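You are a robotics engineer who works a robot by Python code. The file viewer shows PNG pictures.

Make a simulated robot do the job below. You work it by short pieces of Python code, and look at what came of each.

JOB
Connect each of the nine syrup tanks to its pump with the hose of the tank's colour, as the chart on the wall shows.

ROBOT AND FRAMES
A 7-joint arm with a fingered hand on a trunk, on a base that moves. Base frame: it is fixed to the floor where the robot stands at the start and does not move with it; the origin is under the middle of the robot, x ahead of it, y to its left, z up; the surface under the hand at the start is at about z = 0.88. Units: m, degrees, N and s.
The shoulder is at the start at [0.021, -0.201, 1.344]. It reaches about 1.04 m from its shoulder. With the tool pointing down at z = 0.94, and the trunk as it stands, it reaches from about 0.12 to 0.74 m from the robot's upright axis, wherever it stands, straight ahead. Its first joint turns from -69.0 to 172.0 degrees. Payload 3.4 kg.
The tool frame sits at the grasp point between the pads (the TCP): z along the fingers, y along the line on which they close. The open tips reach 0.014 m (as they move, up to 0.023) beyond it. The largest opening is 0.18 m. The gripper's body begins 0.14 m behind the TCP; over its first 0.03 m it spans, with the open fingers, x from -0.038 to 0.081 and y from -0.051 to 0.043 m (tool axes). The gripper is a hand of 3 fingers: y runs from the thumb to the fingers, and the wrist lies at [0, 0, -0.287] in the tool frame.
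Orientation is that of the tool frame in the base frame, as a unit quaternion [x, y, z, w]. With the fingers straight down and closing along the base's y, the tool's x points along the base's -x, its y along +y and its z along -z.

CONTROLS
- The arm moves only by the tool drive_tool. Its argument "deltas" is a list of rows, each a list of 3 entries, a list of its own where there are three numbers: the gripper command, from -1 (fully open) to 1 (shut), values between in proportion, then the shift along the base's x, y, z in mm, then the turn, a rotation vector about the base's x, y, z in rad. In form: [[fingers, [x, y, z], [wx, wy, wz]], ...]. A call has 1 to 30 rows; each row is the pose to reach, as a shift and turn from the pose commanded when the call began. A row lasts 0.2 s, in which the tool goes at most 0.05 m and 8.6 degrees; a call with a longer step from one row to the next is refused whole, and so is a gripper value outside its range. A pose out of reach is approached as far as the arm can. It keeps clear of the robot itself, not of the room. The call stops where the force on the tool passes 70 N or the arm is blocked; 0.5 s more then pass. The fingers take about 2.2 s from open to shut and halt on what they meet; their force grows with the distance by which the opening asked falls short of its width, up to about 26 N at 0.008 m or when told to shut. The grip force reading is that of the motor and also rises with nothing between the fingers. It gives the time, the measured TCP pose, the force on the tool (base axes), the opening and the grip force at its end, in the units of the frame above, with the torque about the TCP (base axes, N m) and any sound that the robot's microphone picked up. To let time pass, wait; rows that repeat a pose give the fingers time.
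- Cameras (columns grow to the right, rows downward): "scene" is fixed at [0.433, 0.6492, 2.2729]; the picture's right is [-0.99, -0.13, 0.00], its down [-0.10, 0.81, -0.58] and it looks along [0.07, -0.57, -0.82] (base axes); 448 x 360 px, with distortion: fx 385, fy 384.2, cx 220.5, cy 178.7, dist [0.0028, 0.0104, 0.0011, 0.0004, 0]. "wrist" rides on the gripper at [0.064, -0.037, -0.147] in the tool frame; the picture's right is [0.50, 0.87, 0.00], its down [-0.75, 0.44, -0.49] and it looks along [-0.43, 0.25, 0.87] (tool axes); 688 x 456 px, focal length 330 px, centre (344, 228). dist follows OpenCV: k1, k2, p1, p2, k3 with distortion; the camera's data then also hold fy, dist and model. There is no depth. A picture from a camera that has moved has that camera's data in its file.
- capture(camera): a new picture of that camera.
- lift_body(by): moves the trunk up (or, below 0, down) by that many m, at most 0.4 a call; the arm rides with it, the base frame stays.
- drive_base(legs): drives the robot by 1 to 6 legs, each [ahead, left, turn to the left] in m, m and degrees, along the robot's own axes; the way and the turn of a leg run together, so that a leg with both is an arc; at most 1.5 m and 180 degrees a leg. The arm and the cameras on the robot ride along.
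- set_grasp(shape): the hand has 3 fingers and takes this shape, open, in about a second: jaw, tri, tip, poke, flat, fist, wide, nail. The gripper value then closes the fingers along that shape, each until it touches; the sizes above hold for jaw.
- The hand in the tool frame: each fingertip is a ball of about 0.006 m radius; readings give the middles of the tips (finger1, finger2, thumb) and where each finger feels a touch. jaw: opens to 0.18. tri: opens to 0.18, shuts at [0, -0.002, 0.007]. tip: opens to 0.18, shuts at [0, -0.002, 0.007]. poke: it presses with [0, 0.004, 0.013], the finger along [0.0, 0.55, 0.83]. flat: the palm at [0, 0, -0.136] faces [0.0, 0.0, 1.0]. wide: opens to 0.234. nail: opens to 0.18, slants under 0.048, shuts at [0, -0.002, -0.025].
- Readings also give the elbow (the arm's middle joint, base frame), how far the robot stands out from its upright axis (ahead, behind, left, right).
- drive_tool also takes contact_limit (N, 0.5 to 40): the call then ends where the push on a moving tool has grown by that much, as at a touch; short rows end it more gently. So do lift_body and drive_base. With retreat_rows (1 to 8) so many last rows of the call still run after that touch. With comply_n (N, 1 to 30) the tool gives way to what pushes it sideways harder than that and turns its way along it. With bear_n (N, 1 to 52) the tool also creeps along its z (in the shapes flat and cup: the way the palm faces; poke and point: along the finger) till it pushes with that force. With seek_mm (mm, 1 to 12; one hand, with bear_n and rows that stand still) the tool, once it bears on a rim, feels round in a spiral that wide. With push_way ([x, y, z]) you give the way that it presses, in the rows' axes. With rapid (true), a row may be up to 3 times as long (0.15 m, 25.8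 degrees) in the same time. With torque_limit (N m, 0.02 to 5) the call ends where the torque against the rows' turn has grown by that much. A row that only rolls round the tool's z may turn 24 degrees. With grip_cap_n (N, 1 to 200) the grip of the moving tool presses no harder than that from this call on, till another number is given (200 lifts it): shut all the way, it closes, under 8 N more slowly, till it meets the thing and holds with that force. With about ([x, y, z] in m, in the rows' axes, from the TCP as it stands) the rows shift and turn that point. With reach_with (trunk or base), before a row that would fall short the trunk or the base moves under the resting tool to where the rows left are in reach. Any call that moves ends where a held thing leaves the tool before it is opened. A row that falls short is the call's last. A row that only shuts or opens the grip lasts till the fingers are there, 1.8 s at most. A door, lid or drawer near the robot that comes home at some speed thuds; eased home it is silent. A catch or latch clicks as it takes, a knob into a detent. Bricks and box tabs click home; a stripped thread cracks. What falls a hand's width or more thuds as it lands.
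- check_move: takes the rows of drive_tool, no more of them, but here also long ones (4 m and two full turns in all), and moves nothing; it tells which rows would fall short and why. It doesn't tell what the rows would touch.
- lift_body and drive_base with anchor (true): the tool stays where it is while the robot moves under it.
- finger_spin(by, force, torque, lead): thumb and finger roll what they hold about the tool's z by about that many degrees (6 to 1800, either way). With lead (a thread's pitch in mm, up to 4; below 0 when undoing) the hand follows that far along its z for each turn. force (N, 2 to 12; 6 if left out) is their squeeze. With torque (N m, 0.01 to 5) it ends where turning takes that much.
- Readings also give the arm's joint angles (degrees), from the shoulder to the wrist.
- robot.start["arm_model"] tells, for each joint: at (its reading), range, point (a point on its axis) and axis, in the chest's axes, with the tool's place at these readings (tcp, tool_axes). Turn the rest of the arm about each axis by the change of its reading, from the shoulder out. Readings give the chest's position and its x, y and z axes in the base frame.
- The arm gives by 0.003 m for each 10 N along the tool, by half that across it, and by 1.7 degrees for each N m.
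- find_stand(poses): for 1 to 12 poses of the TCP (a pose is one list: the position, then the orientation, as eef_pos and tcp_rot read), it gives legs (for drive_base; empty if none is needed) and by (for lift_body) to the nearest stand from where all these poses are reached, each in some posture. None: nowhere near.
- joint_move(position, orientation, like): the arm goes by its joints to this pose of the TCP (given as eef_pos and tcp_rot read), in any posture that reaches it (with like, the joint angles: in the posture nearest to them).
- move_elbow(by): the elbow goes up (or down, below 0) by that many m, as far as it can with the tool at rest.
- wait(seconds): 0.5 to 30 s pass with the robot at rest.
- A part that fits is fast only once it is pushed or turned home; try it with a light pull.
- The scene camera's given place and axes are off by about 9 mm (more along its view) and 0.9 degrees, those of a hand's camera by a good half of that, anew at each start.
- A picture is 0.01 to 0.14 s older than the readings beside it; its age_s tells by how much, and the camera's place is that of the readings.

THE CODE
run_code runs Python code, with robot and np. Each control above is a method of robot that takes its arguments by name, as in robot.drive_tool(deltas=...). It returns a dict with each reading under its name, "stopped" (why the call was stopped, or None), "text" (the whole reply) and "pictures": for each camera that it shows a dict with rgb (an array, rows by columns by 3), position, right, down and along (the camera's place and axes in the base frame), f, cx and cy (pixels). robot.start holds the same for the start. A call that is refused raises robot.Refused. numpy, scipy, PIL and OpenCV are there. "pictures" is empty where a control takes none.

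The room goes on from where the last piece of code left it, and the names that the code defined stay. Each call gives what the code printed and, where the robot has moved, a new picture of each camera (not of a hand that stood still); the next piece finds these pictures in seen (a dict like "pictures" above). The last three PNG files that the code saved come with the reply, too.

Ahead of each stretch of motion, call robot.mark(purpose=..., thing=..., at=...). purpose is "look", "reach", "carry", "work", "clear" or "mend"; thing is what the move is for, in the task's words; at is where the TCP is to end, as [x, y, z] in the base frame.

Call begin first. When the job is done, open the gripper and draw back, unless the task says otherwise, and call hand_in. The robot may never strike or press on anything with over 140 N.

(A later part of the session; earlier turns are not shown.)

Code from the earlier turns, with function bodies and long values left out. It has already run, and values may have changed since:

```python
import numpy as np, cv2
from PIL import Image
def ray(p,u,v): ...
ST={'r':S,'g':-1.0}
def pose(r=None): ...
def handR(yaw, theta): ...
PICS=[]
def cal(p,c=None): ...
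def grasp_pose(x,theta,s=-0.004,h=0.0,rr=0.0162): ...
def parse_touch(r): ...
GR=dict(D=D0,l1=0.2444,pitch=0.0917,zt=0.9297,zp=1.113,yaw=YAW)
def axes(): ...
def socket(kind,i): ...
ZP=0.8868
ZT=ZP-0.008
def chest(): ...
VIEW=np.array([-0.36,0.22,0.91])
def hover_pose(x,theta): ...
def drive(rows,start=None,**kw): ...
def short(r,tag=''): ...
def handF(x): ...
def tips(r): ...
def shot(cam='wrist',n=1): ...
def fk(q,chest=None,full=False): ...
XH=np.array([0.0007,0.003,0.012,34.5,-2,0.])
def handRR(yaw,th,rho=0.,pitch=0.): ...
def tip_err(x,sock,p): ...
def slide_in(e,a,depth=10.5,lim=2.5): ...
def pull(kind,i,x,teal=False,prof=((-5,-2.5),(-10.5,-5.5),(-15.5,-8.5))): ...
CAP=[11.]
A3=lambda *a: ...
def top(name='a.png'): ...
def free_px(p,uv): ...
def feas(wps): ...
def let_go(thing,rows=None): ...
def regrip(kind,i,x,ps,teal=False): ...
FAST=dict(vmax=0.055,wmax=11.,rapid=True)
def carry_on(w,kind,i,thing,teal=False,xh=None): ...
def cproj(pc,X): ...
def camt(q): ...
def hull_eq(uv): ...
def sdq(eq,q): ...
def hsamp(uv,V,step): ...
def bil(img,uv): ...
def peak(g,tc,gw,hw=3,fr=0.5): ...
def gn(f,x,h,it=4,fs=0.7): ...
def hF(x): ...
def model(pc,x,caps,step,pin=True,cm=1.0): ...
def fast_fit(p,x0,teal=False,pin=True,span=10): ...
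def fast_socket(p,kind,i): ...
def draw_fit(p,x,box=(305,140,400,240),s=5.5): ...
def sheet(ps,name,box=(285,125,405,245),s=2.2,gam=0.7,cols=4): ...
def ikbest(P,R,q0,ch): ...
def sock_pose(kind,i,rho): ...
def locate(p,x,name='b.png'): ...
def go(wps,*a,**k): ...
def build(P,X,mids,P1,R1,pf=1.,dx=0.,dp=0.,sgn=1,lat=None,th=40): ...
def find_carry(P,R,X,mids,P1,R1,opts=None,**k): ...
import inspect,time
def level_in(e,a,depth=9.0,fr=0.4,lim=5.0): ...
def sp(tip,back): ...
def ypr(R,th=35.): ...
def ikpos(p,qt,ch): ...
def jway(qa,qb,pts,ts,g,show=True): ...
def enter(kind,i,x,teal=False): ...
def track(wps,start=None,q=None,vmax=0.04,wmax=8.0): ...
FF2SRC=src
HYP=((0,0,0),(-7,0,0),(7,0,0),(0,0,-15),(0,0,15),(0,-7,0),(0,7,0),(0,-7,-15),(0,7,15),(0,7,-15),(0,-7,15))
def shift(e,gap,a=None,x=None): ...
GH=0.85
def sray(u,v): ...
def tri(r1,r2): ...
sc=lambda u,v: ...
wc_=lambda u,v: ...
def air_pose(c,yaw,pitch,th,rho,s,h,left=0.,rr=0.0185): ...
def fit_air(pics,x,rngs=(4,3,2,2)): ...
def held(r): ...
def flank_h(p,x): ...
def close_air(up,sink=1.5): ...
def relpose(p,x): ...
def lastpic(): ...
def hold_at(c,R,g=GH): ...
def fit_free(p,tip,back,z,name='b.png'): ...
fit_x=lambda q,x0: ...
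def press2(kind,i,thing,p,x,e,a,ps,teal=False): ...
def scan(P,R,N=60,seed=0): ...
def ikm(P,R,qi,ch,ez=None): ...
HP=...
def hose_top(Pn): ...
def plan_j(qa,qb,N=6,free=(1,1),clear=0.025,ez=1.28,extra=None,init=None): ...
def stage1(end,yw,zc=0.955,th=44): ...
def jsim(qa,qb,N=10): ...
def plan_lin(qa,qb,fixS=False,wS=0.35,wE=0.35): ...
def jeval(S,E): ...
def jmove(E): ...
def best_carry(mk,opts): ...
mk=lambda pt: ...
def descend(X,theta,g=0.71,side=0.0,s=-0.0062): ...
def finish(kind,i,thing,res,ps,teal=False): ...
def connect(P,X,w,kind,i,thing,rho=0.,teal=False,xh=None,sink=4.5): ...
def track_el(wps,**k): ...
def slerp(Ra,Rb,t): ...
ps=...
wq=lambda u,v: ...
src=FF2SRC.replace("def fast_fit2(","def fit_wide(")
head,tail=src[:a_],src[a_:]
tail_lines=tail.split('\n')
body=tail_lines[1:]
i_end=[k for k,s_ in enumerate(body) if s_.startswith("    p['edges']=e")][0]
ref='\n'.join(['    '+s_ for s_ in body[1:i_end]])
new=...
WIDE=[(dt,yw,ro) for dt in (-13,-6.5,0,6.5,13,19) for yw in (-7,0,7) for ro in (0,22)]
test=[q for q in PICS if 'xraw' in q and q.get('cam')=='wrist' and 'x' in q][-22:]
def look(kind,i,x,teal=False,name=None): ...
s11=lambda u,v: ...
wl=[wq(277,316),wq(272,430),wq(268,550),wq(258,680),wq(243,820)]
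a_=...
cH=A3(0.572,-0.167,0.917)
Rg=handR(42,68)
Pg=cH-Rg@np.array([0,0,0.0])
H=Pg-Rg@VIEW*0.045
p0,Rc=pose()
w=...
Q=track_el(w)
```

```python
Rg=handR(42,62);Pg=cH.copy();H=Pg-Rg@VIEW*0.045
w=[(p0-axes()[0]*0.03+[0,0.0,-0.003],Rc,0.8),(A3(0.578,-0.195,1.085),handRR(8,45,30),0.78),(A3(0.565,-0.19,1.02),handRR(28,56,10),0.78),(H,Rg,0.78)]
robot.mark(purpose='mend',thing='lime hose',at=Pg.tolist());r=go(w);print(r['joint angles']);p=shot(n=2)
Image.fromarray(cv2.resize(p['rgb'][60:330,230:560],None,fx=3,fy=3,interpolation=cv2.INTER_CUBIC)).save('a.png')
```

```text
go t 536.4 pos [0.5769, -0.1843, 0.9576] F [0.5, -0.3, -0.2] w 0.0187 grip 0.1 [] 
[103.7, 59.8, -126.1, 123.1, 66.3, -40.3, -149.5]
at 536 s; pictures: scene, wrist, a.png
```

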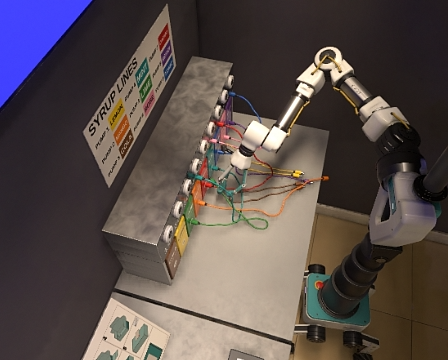

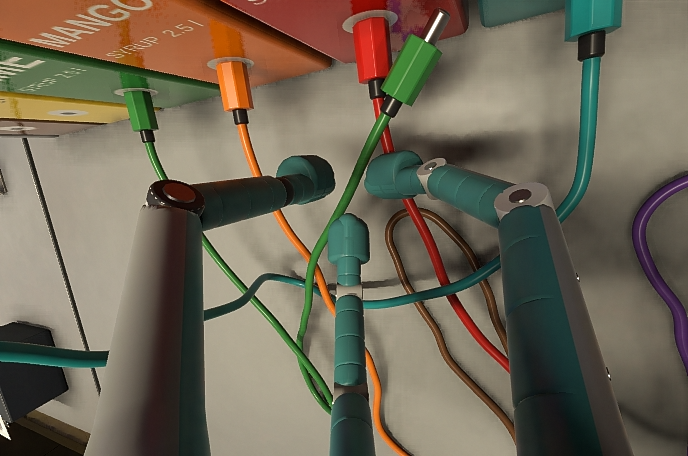

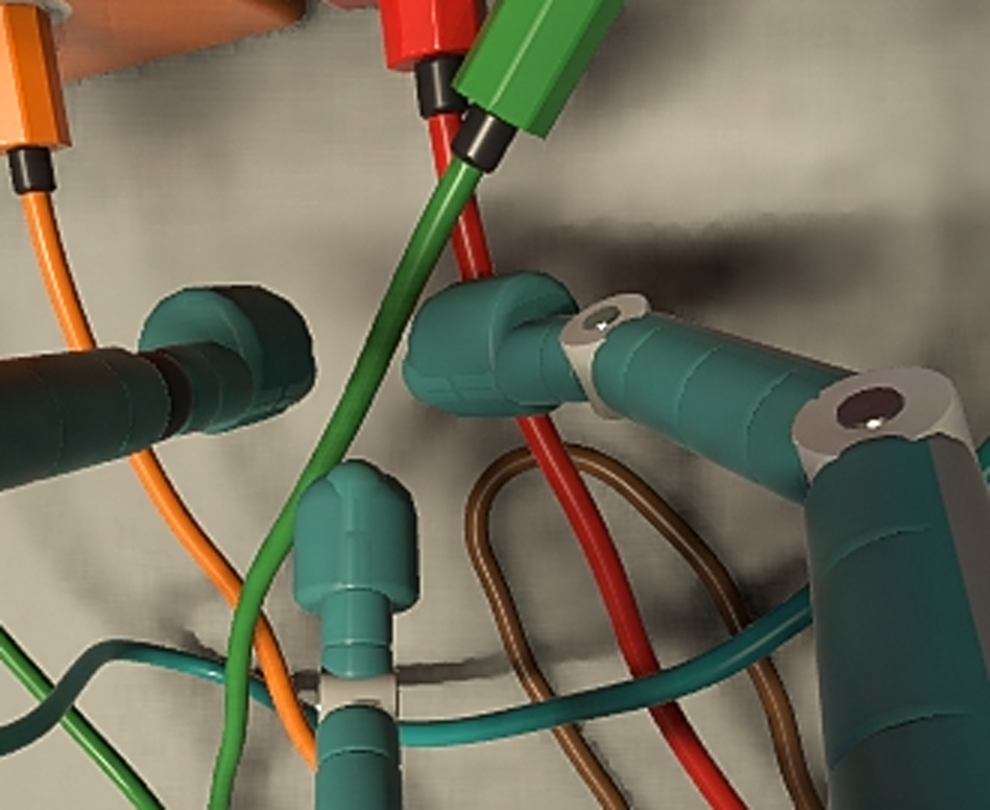

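```python
pts=[]
for uv in ((462,178),(425,245),(395,310),(368,375),(335,445),(290,520),(252,595)):
    o,d=ray(cal(p),230+uv[0]/3-0.33,60+uv[1]/3-0.33);best=None
    wl2=[wq(280,280)]+wl+[wq(235,920)]
    for k in range(len(wl2)-1):
        for t in np.linspace(0,1,41):
            dd=wl2[k][1]*(1-t)+wl2[k+1][1]*t;a_,er=tri((o,d),(wl2[k][0],dd/np.linalg.norm(dd)))
            if best is None or er<best[1]: best=(a_,er)
    pts.append(best[0]);print(uv,best[0].round(4),round(best[1],4),(p['R'].T@(best[0]-p['pos'])*1000).round(0))
print(tri(ray(cal(p),230+482/3-0.33,60+140/3-0.33),wq(277,298)),tri(ray(cal(p),441,13),wq(288,134)))
```

```text
(462, 178) [ 0.6129 -0.2081  0.938 ] 0.0002 [42. -2. 23.]
(425, 245) [ 0.6038 -0.1988  0.9375] 0.0001 [29. -2. 23.]
(395, 310) [ 0.5941 -0.1898  0.9356] 0.0001 [16.  0. 24.]
(368, 375) [ 0.5834 -0.1794  0.9309] 0.0 [ 1.  3. 28.]
(335, 445) [ 0.5707 -0.1661  0.9255] 0.0001 [-18.   6.  33.]
(290, 520) [ 0.5562 -0.1502  0.9238] 0.0001 [-39.   7.  34.]
(252, 595) [ 0.5385 -0.1305  0.9161] 0.0 [-66.  11.  41.]
(array([ 0.6166, -0.2148,  0.9452]), np.float64(0.003034288383357154)) (array([ 0.6469, -0.245 ,  0.9461]), np.float64(0.0026640335218381045))
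at 536 s; pictures: none, as the robot has not moved
```

```python
cH=A3(0.571,-0.1662,0.9255);Rg=handR(43.6,62);Pg=cH-Rg@np.array([0,-0.001,0.002])
wd=[(Pg-Rg[:,2]*0.018,Rg,0.78),(Pg,Rg,0.78)]
wl_=[(A3(0.562,-0.165,0.95),Rg,1),(A3(0.52,-0.165,0.99),handR(43,60),1),(A3(0.46,-0.125,1.015),handR(42,58),1),(A3(0.425,-0.02,1.005),handR(44,58),1),(A3(0.435,0.085,0.965),handR(52,60),1),(A3(0.455,0.125,0.92),handR(58,62),1),(A3(0.457,0.127,0.899),handR(58,62),1)]
Q=track_el(wd+wl_)
for yw in (315,330,345):
    Pp,Rp=grasp_pose(np.r_[0.537,0.078,yw],45);a1=ikm(Pp,Rp,np.array([80,30,-100,110,30,-90,-40.]),chest(),1.3);print(yw,a1[0].round(0),round(a1[1]),a1[2].round(2))
```

```text
err 0.136 dq [19. 11. 22.  7. 14. 12. 16.] margin 0 q2 12..69 elbow z min 1.34 end [ 0.4  -0.26  1.39] wrist-rack 0.179 [ 106.   12. -141.  122.   32.  -31.  -93.] would fall short: row 6, 7, 8, 9 (row 6: joint 3, 4 at its end (1 is at the shoulder); short by 0.027 m and 1.0 degrees;
315 [  91.  -14. -127.   93.   69.  -94.  -22.] 9 [ 0.39 -0.09  1.3 ]
330 [  91.   -8. -129.  104.   56.  -92.  -27.] 15 [ 0.4  -0.12  1.3 ]
345 [  91.   -2. -131.  112.   42.  -87.  -34.] 16 [ 0.41 -0.17  1.3 ]
at 536 s; pictures: scene, wrist
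```

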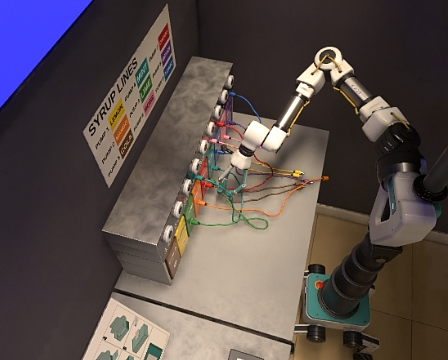

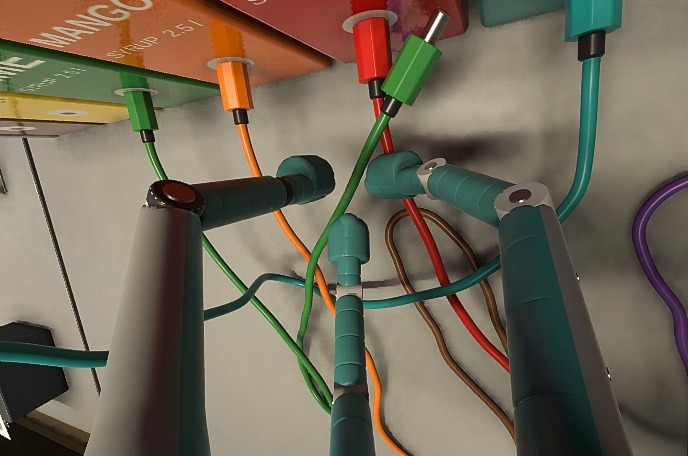

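```python
wl_=[(A3(0.562,-0.165,0.948),handR(43.6,64),1),(A3(0.522,-0.163,0.975),handR(43,72),1),(A3(0.465,-0.125,0.985),handR(42,80),1),(A3(0.43,-0.02,0.98),handR(44,76),1),(A3(0.438,0.085,0.955),handR(52,68),1),(A3(0.455,0.125,0.92),handR(58,64),1),(A3(0.457,0.127,0.899),handR(58,64),1)]
Q=track_el(wd+wl_)
if feas(wd+wl_)[0]:
    robot.mark(purpose='mend',thing='lime hose',at=Pg.tolist());r=go(wd,vmax=0.012,tag='down');Z=[0,0,0]
    r=drive([[0.9,Z,Z],[1,Z,Z]],grip_cap_n=9);short(r,'pinch');tips(r)
    p=shot();Image.fromarray(cv2.resize(p['rgb'][20:300,250:520],None,fx=3,fy=3,interpolation=cv2.INTER_CUBIC)).save('a.png')
    if r['grip_force']>3:
        robot.mark(purpose='mend',thing='lime hose',at=wl_[-1][0].tolist());r=go(wl_,vmax=0.035);tips(r)
top('b.png')
```

```text
err 0.000 dq [5. 5. 1. 5. 7. 8. 7.] margin 5 q2 22..60 elbow z min 1.29 end [ 0.39 -0.32  1.29] wrist-rack 0.179 [  90.   22. -121.  123.   46.  -49. -118.] every row is in reach
down t 537.7 pos [0.5709, -0.1671, 0.927] F [-0.1, 0.5, -0.9] w 0.0187 grip 0.1 [] 
pinch t 539.1 pos [0.5711, -0.1671, 0.9269] F [0.4, -0.2, 0.9] w 0.0 grip 5.4 ['mean force: [-0.27, -0.02, 0.36]'] 
   tips [[4.9, 4.1, 8.8], [-6.2, 4.7, 9.5], [-0.2, -3.6, 9.2]] D 8.0
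go t 542.5 pos [0.4566, 0.1281, 0.8999] F [-0.4, -0.8, 0.4] w 0.0 grip 8.6 [] 
   tips [[2.5, 4.7, 7.3], [-3.8, 4.5, 8.7], [-0.2, -1.7, 8.4]] D 6.3
at 544 s; pictures: scene, wrist, a.png, b.png
```

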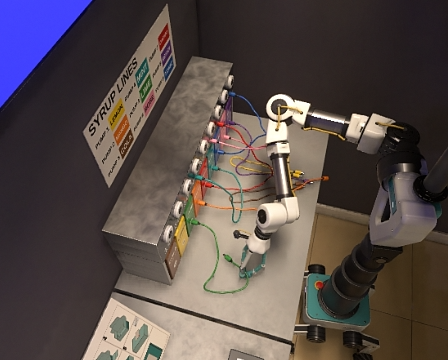

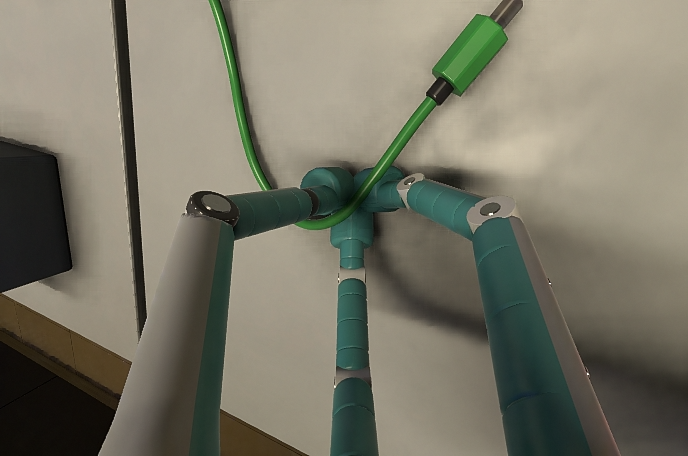

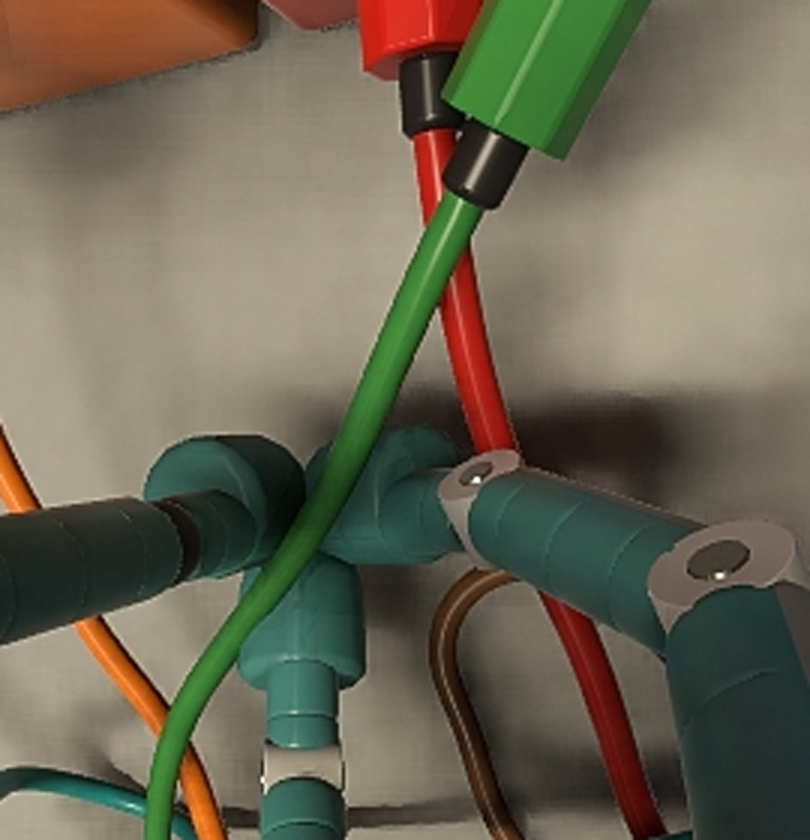

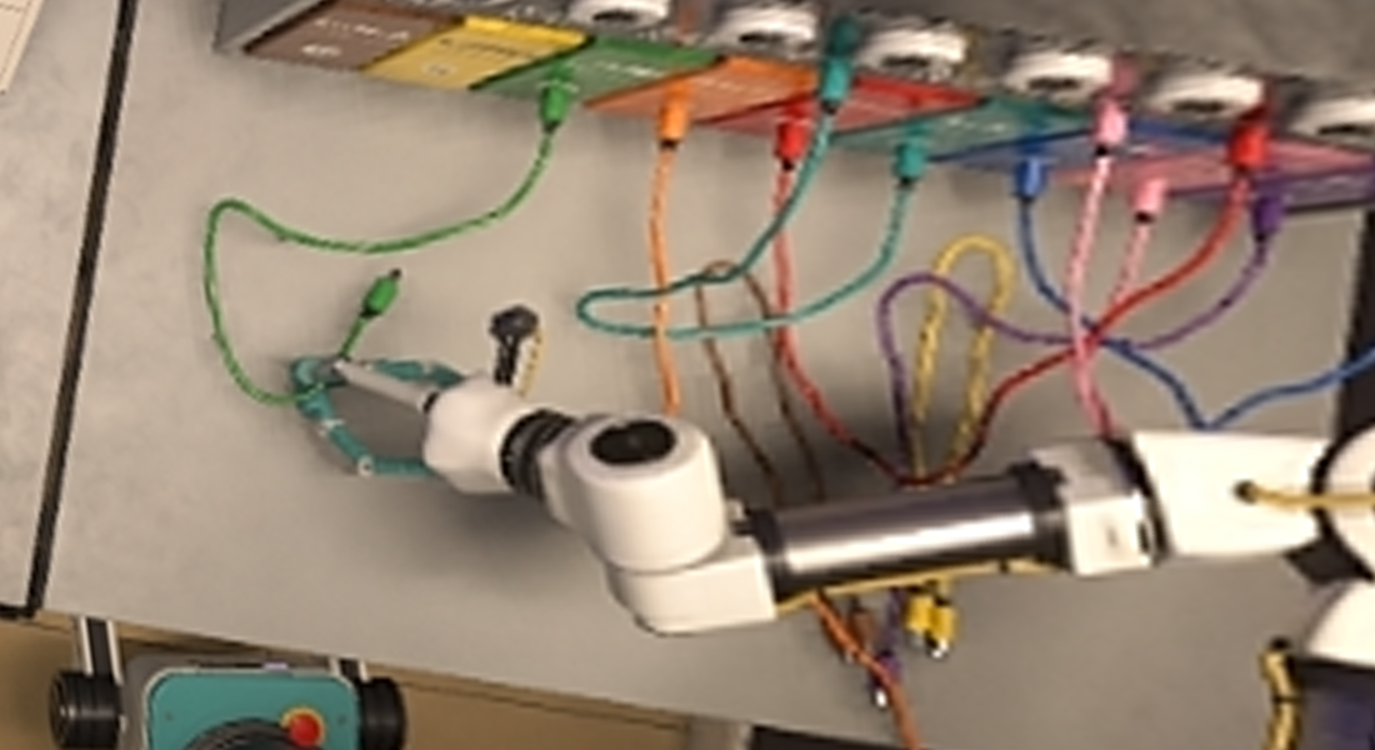

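```python
robot.mark(purpose='clear',thing='lime hose',at=(pose()[0]+[0,0,0.06]).tolist());Z=[0,0,0]
r=drive([[0.85,[0,0,-3],Z],[0.7,[0,0,-2],Z],[0.66,[0,0,6],Z],[0.69,[0,0,28],Z],[0.7,[0,0,55],Z]],grip_cap_n=CAP[0]);short(r,'release')
p=shot(n=2);Image.fromarray(p['rgb']).save('w.png');pS=top()
```

```text
release t 545.6 pos [0.4561, 0.1277, 0.9538] F [0.0, -0.5, -0.8] w 0.028 grip 10.9 []
at 547 s; pictures: scene, wrist, w.png, a.png
```

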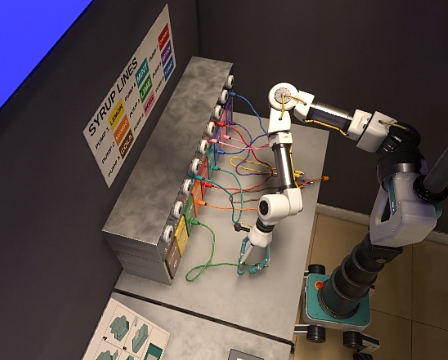

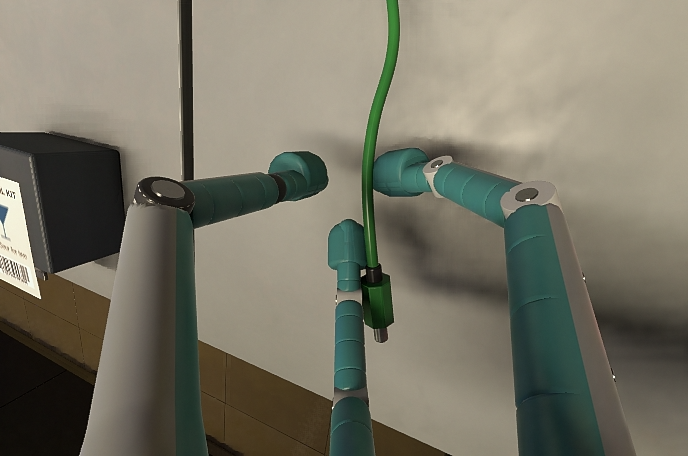

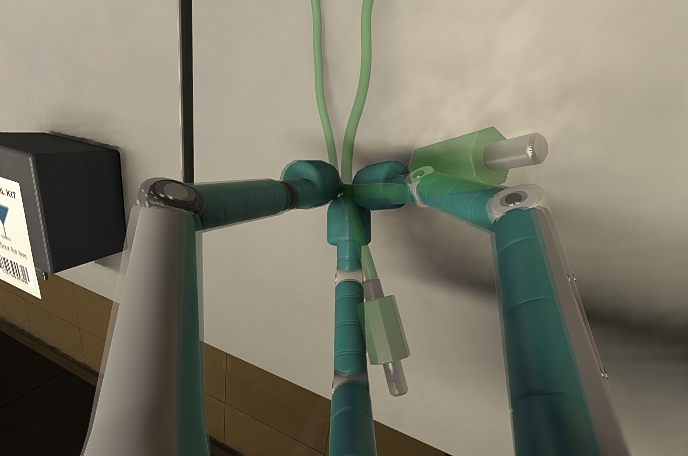

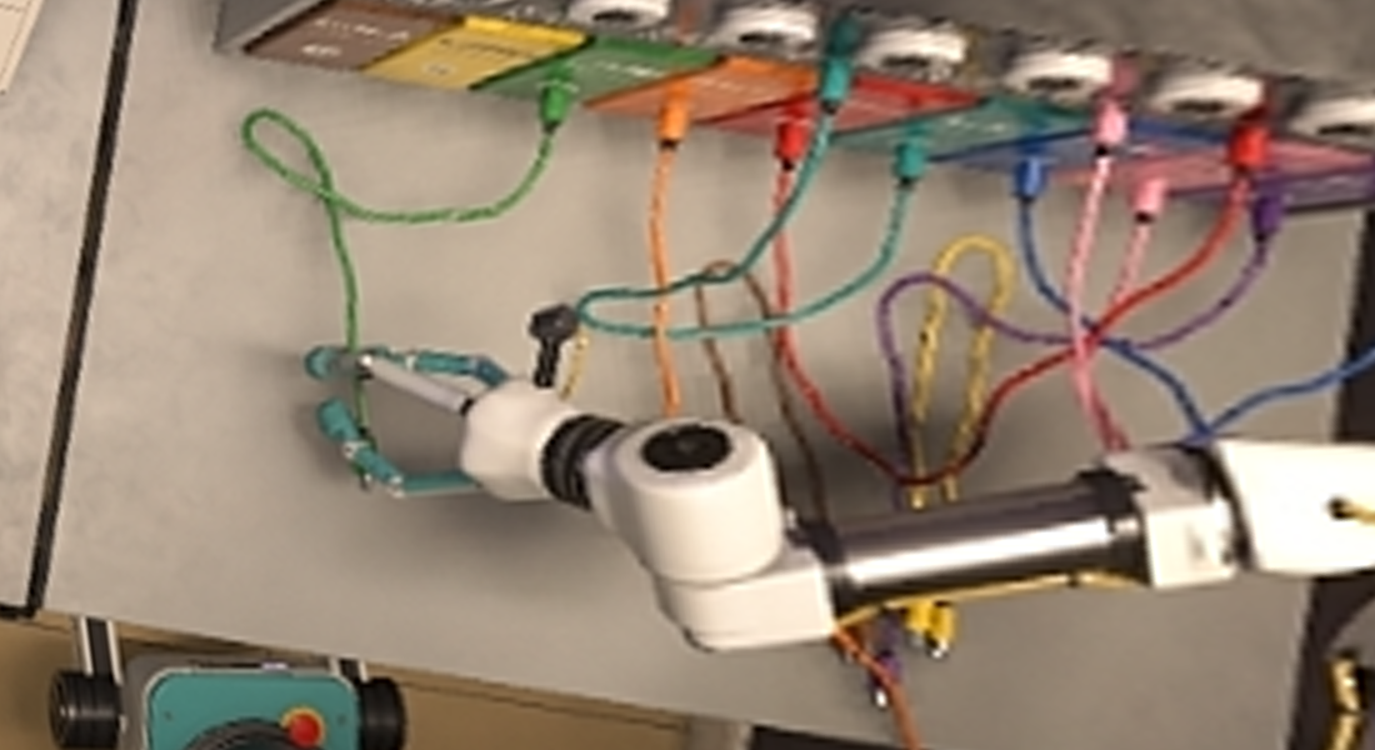

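```python
p=shot();Image.fromarray(cv2.resize(p['rgb'][60:400,250:500],None,fx=3,fy=3,interpolation=cv2.INTER_CUBIC)).save('a.png');pS=shot('scene',2)
Image.fromarray(cv2.resize(pS['rgb'][235:295,205:295],None,fx=10,fy=10,interpolation=cv2.INTER_CUBIC)).save('b.png');print(ST['r']['text'])
```

```text
time: 545.6
eef_pos: [0.4561, 0.1277, 0.9538]
tcp_rot: [0.937, -0.268, 0.061, -0.216]
ft_force: [0.0, -0.5, -0.8]
moment: [-0.03, 0.02, 0.0]
gripper_width: 0.028
grip_force: 10.9
shape: jaw
fingertips: [[0.0125, 0.0066, 0.0039], [-0.0059, 0.0043, 0.0046], [-0.0001, -0.0178, 0.0059]]
joint angles: [96.5, 22.1, -118.8, 126.8, 53.2, -50.4, -118.8]
elbow: [0.3905, -0.3195, 1.342]
joints allow a turn about the tool's z of: [360.0, -90.0]
trunk travel left (down, up): [-0.422, 0.12]
robot x, y, heading: [-0.0003, -0.0017, 0.1]
stands out: [0.514, 0.256, 0.238, 0.399]
chest position: [0.0052, -0.0037, 1.3177]
chest axes: [[0.9999, 0.0, -0.0116], [0.0, 1.0, 0.0028], [0.0116, -0.0028, 0.9999]]
at 547 s; pictures: a.png, b.png
```

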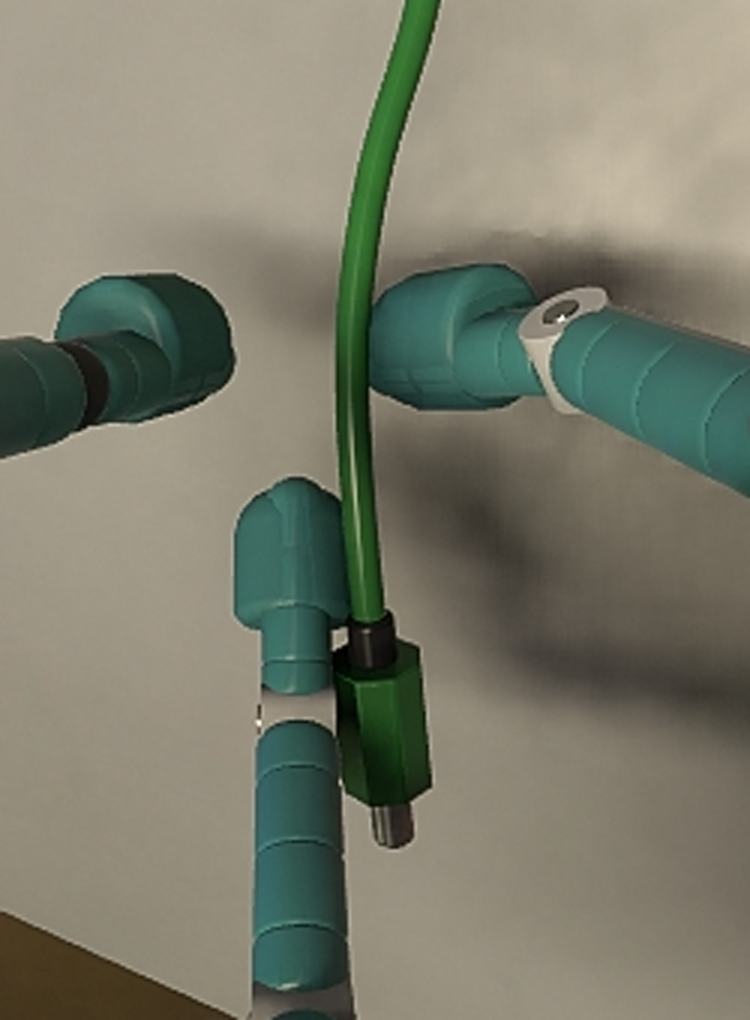

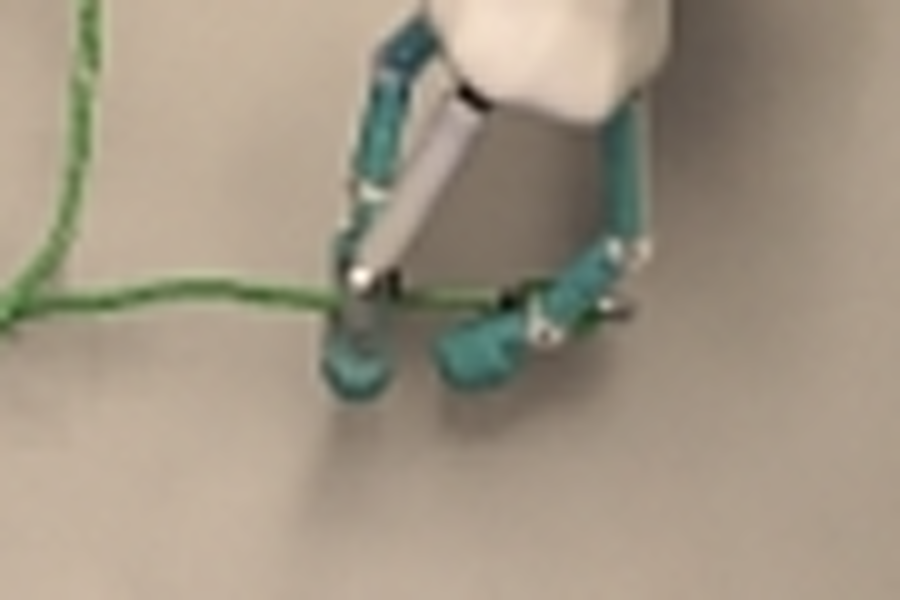

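```python
import inspect
pS=top('a.png')
p=shot(n=2)
Image.fromarray(p['rgb']).resize((1376,912),Image.LANCZOS).save('b.png')
Image.fromarray(pS['rgb']).resize((1344,1080),Image.LANCZOS).save('c.png')
print(pose(), ST['r']['fingertips'], ST['r'].get('touch'), ST['r']['text'])
```

```text
(array([0.4561, 0.1277, 0.9538]), array([[ 0.8489, -0.4758,  0.2301],
       [-0.5285, -0.7631,  0.372 ],
       [-0.0015, -0.4374, -0.8993]])) [[0.0125, 0.0066, 0.0039], [-0.0059, 0.0043, 0.0046], [-0.0001, -0.0178, 0.0059]] None time: 545.6
eef_pos: [0.4561, 0.1277, 0.9538]
tcp_rot: [0.937, -0.268, 0.061, -0.216]
ft_force: [0.0, -0.5, -0.8]
moment: [-0.03, 0.02, 0.0]
gripper_width: 0.028
grip_force: 10.9
shape: jaw
fingertips: [[0.0125, 0.0066, 0.0039], [-0.0059, 0.0043, 0.0046], [-0.0001, -0.0178, 0.0059]]
joint angles: [96.5, 22.1, -118.8, 126.8, 53.2, -50.4, -118.8]
elbow: [0.3905, -0.3195, 1.342]
joints allow a turn about the tool's z of: [360.0, -90.0]
trunk travel left (down, up): [-0.422, 0.12]
robot x, y, heading: [-0.0003, -0.0017, 0.1]
stands out: [0.514, 0.256, 0.238, 0.399]
chest position: [0.0052, -0.0037, 1.3177]
chest axes: [[0.9999, 0.0, -0.0116], [0.0, 1.0, 0.0028], [0.0116, -0.0028, 0.9999]]
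at 547 s; pictures: a.png, b.png, c.png
```

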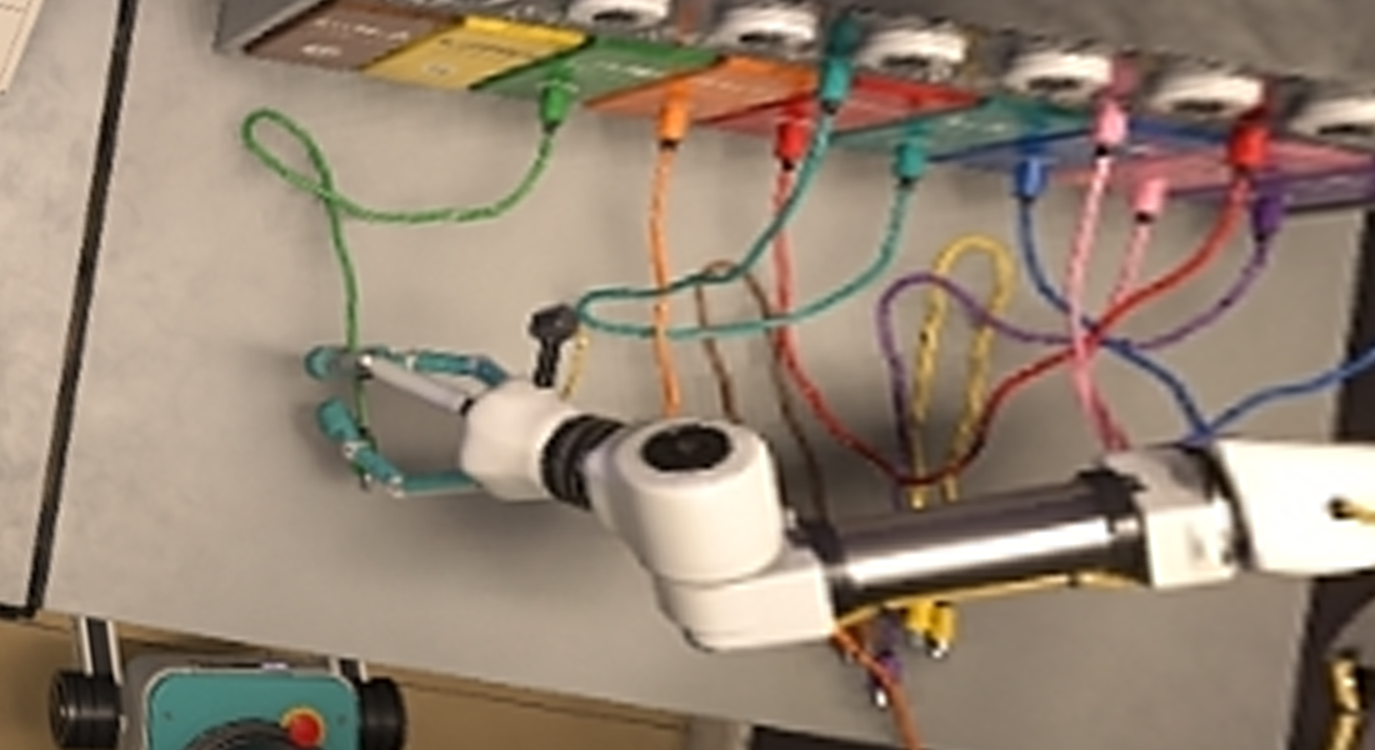

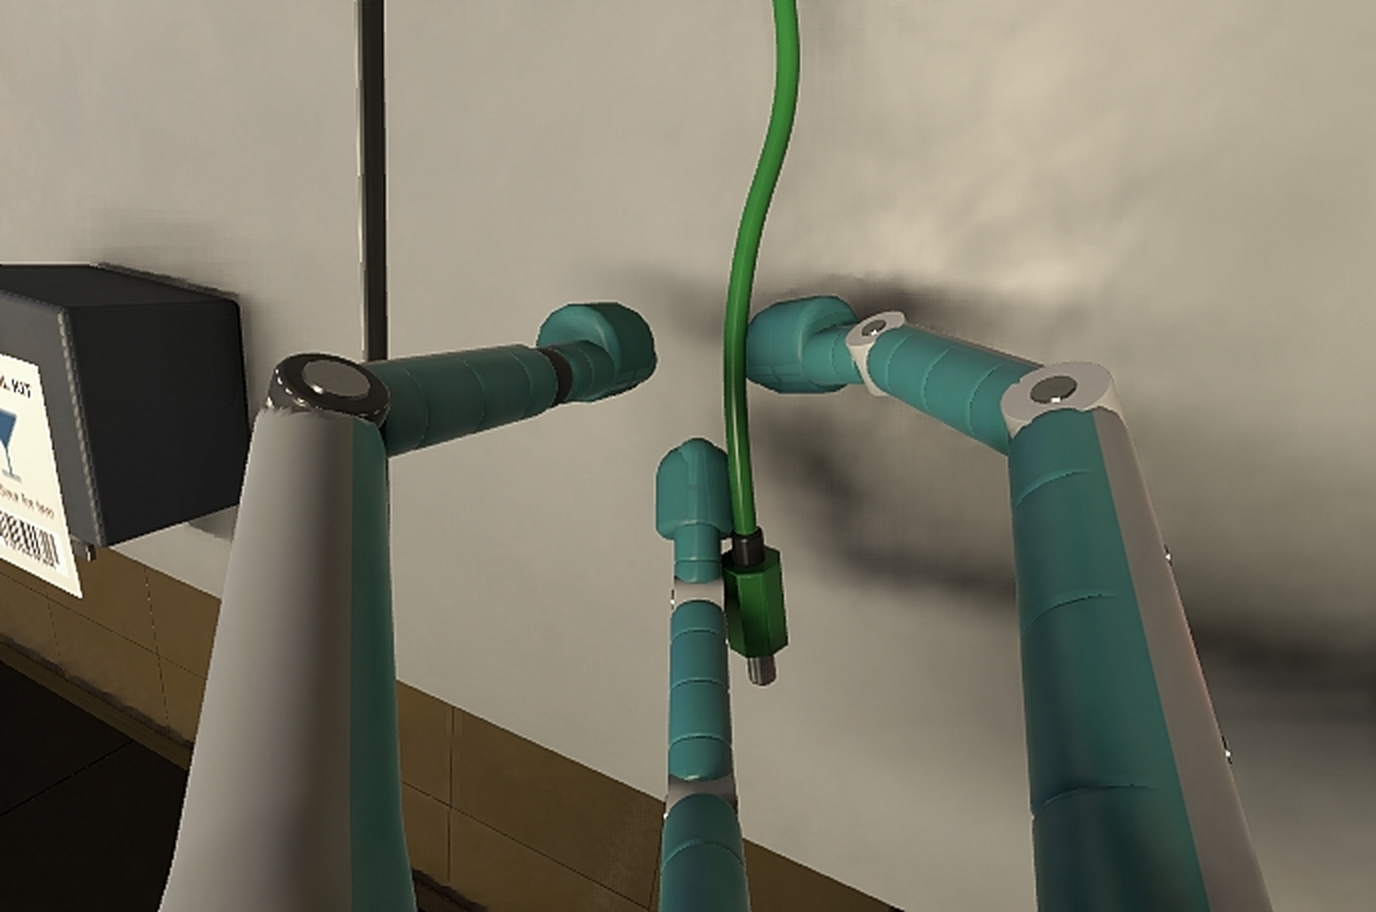

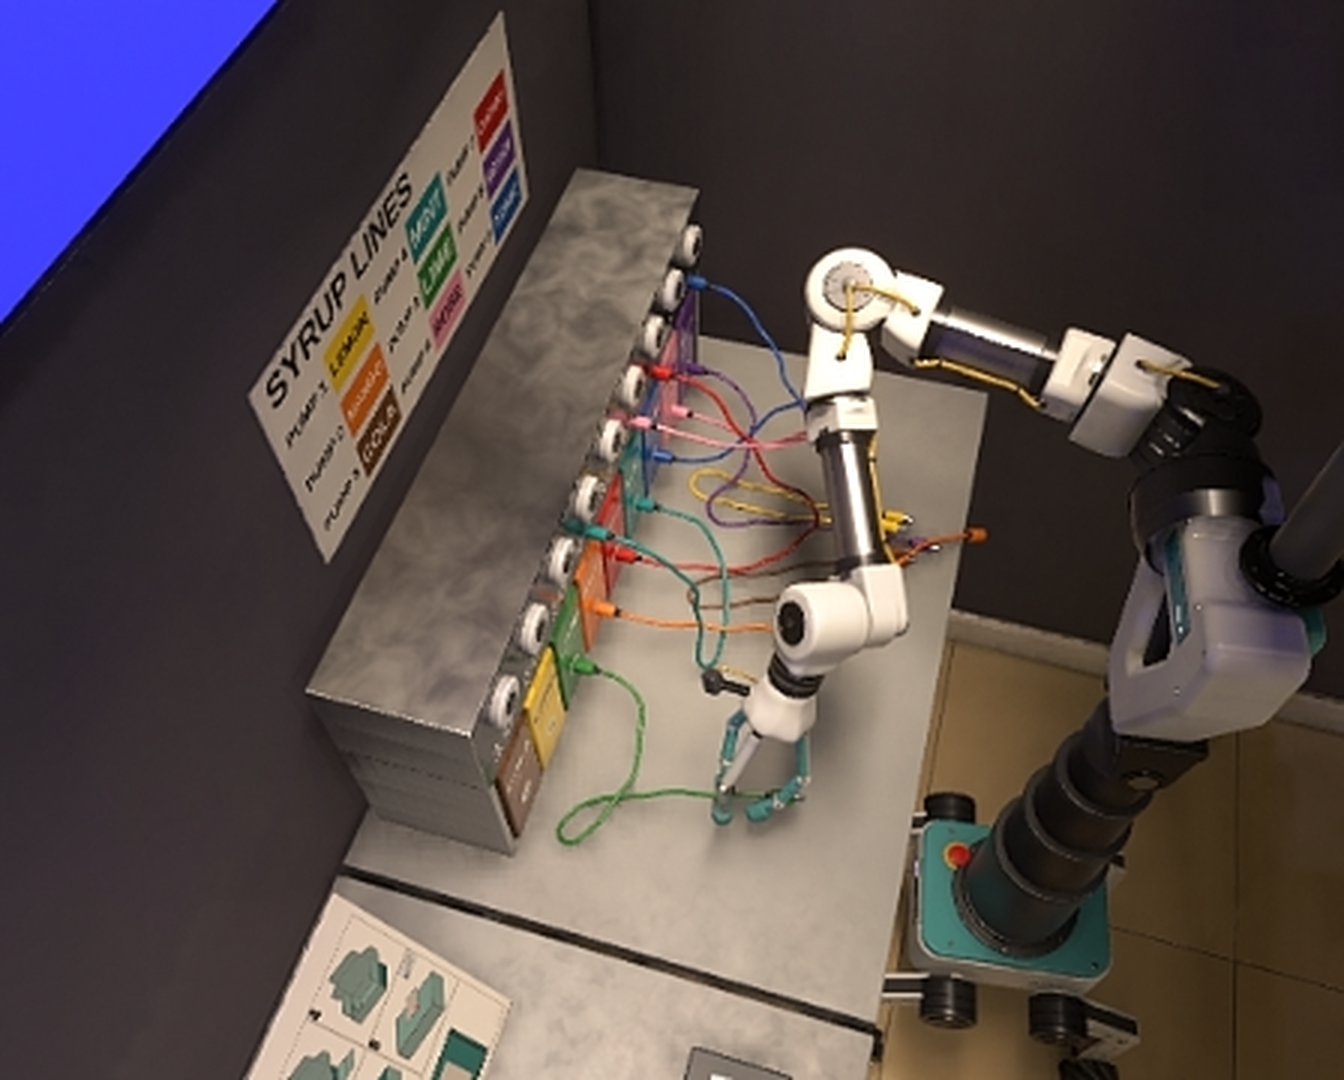

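```python
print(axes(),GR['D'],ZP,ZT,GH,CAP,FAST,XH)
pc=cal(p)
def ray(pc,u,v):
    d=pc['along']+pc['right']*(u-pc['cx'])/pc['f']+pc['down']*(v-pc['cy'])/pc['f'];return d
for (u,v),dep in [((378,303),0.175),((373,270),0.155),((381,340),0.19),((367,185),0.145),((393,10),0.15)]:
    print((pc['position']+ray(pc,u,v)*dep).round(3))
q0=np.array(ST['r']['joint angles'])
for x in [(0.40,0.11,180),(0.36,0.10,180),(0.34,0.08,180),(0.36,0.10,150),(0.36,0.1,200)]:
    H,RH=hover_pose(np.array(x),45);P,R=grasp_pose(np.array(x),45)
    print(x,P.round(3),'wrist-rack',(GR['D']-(P+R@[0,0,-0.287])@axes()[0]).round(3))
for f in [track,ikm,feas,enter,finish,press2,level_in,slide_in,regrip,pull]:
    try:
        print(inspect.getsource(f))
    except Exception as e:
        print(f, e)
```

```text
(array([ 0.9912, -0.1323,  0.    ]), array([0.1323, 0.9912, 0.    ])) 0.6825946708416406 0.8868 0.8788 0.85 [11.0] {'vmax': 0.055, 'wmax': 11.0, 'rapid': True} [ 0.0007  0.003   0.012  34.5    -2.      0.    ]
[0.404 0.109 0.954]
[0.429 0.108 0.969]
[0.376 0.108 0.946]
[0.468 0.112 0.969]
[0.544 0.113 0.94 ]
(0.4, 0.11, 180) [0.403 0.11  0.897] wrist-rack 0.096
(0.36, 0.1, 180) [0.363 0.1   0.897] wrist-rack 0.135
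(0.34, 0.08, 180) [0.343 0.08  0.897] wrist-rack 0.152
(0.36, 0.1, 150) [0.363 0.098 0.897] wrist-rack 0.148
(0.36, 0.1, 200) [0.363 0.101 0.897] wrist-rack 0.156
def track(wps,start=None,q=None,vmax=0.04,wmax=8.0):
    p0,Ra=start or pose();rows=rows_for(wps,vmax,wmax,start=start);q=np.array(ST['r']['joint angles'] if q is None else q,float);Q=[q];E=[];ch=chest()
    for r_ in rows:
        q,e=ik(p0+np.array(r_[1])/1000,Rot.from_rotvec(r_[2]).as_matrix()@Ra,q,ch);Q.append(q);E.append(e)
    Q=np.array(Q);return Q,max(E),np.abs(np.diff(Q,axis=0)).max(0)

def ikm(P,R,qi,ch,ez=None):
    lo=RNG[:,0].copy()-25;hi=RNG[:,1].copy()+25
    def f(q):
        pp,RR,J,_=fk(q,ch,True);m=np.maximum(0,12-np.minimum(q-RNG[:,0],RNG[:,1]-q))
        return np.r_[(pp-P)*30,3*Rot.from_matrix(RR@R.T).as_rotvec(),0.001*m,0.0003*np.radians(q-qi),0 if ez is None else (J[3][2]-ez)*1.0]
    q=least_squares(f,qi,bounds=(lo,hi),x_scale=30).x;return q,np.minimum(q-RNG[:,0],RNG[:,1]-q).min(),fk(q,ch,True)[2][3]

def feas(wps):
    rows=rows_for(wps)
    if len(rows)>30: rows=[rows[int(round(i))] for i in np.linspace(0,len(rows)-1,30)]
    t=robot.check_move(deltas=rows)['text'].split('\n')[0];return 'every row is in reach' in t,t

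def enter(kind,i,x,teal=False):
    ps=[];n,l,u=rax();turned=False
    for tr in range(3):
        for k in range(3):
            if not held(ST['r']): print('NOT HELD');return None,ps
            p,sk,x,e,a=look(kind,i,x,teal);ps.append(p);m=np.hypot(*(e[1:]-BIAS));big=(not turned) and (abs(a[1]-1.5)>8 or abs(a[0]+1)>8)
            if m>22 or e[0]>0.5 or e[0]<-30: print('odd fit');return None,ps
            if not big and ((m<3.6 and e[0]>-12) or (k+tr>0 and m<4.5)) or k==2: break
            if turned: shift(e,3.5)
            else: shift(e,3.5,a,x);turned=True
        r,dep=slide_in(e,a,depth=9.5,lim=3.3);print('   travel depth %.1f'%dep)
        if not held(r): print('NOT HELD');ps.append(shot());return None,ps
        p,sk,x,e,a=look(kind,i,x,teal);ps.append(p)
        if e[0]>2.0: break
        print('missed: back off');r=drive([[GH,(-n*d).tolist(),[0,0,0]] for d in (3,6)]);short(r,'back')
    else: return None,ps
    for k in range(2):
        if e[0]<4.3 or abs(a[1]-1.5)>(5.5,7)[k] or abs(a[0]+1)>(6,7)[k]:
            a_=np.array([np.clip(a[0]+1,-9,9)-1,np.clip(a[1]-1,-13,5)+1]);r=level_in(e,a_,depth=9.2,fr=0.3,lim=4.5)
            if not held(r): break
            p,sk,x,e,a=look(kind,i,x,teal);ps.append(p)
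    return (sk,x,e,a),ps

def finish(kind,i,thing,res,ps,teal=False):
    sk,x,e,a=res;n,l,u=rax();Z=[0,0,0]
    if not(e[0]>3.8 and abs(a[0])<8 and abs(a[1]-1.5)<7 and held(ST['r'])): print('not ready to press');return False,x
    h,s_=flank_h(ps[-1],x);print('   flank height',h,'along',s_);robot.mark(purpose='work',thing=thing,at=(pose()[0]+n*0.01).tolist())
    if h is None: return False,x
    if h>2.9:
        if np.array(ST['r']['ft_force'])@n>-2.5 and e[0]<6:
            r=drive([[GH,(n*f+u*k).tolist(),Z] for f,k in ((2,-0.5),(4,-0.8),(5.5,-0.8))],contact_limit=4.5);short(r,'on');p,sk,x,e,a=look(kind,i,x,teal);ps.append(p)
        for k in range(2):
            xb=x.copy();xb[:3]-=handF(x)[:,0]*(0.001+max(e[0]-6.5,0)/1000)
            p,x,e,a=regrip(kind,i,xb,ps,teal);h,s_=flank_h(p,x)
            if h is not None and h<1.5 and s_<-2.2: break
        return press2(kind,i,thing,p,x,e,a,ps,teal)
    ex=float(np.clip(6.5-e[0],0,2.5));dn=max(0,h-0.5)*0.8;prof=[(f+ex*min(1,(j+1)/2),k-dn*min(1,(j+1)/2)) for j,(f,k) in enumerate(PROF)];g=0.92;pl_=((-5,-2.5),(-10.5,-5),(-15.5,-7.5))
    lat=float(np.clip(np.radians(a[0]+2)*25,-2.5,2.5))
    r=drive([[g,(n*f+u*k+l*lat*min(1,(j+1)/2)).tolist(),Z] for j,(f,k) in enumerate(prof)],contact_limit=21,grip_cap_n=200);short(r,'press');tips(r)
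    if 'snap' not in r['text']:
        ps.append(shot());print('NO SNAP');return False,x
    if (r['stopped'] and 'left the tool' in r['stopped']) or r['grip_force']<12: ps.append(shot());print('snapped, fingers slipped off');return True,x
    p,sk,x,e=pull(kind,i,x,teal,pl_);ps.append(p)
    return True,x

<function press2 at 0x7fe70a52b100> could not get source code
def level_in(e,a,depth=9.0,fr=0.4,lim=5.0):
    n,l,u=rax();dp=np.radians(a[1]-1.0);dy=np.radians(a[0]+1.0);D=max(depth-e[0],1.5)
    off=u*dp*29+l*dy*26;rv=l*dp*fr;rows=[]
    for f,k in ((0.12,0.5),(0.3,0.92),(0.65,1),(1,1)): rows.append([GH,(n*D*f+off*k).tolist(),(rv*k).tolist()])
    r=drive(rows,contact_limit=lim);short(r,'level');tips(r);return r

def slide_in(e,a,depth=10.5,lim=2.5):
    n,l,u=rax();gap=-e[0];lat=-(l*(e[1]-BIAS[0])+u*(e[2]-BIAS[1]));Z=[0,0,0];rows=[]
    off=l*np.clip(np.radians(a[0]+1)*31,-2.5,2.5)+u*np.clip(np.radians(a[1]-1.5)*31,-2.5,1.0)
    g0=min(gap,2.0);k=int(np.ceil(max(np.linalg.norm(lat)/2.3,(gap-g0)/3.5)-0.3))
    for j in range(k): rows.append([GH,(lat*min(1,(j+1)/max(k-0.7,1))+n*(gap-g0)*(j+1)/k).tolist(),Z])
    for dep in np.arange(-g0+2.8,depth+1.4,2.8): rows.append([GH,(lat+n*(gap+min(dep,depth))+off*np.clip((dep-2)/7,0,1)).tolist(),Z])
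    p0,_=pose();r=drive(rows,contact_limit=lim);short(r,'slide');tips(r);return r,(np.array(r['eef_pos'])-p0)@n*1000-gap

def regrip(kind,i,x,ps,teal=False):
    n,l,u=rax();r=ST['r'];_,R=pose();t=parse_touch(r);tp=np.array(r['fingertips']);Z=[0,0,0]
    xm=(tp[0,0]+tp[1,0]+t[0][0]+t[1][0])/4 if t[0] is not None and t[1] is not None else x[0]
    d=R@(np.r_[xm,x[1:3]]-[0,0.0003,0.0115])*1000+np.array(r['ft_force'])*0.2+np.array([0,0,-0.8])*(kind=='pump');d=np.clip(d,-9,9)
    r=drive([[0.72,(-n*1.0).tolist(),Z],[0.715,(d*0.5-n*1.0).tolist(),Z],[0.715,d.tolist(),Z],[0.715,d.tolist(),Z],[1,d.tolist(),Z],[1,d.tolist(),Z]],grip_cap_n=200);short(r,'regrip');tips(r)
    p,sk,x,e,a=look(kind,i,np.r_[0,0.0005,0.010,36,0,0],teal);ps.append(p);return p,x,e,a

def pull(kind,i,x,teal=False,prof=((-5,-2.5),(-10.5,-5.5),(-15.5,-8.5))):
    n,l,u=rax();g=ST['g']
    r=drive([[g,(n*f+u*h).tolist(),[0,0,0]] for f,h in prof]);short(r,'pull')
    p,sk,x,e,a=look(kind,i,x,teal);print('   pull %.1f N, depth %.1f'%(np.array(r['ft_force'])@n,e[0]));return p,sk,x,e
at 547 s; pictures: none, as the robot has not moved
```

```python
R_=handR(58,64)
robot.mark(purpose='mend',thing='lime hose: lay its plug on the counter',at=[0.405,0.118,0.912])
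r=go([(A3(0.415,0.118,0.918),R_,0.7),(A3(0.405,0.118,0.912),R_,0.62),(A3(0.405,0.122,0.912),R_,0.3)],vmax=0.02,hold=3,contact_limit=5)
tips(r)
p=shot(n=2);Image.fromarray(p['rgb']).resize((1376,912),Image.LANCZOS).save('b.png');pS=top('a.png')
```

```text
go t 547.5 pos [0.456, 0.1279, 0.9538] F [0.1, 0.2, -0.5] w 0.0281 grip 0.0 [] STOP: stopped in row 1: the held thing left the tool; the commanded pose is now the measured one
   tips [[18.3, 9.6, 6.6], [-16.9, 9.8, 6.9], [-0.5, -20.1, 7.3]] D 29.8
at 548 s; pictures: scene, wrist, b.png, a.png
```

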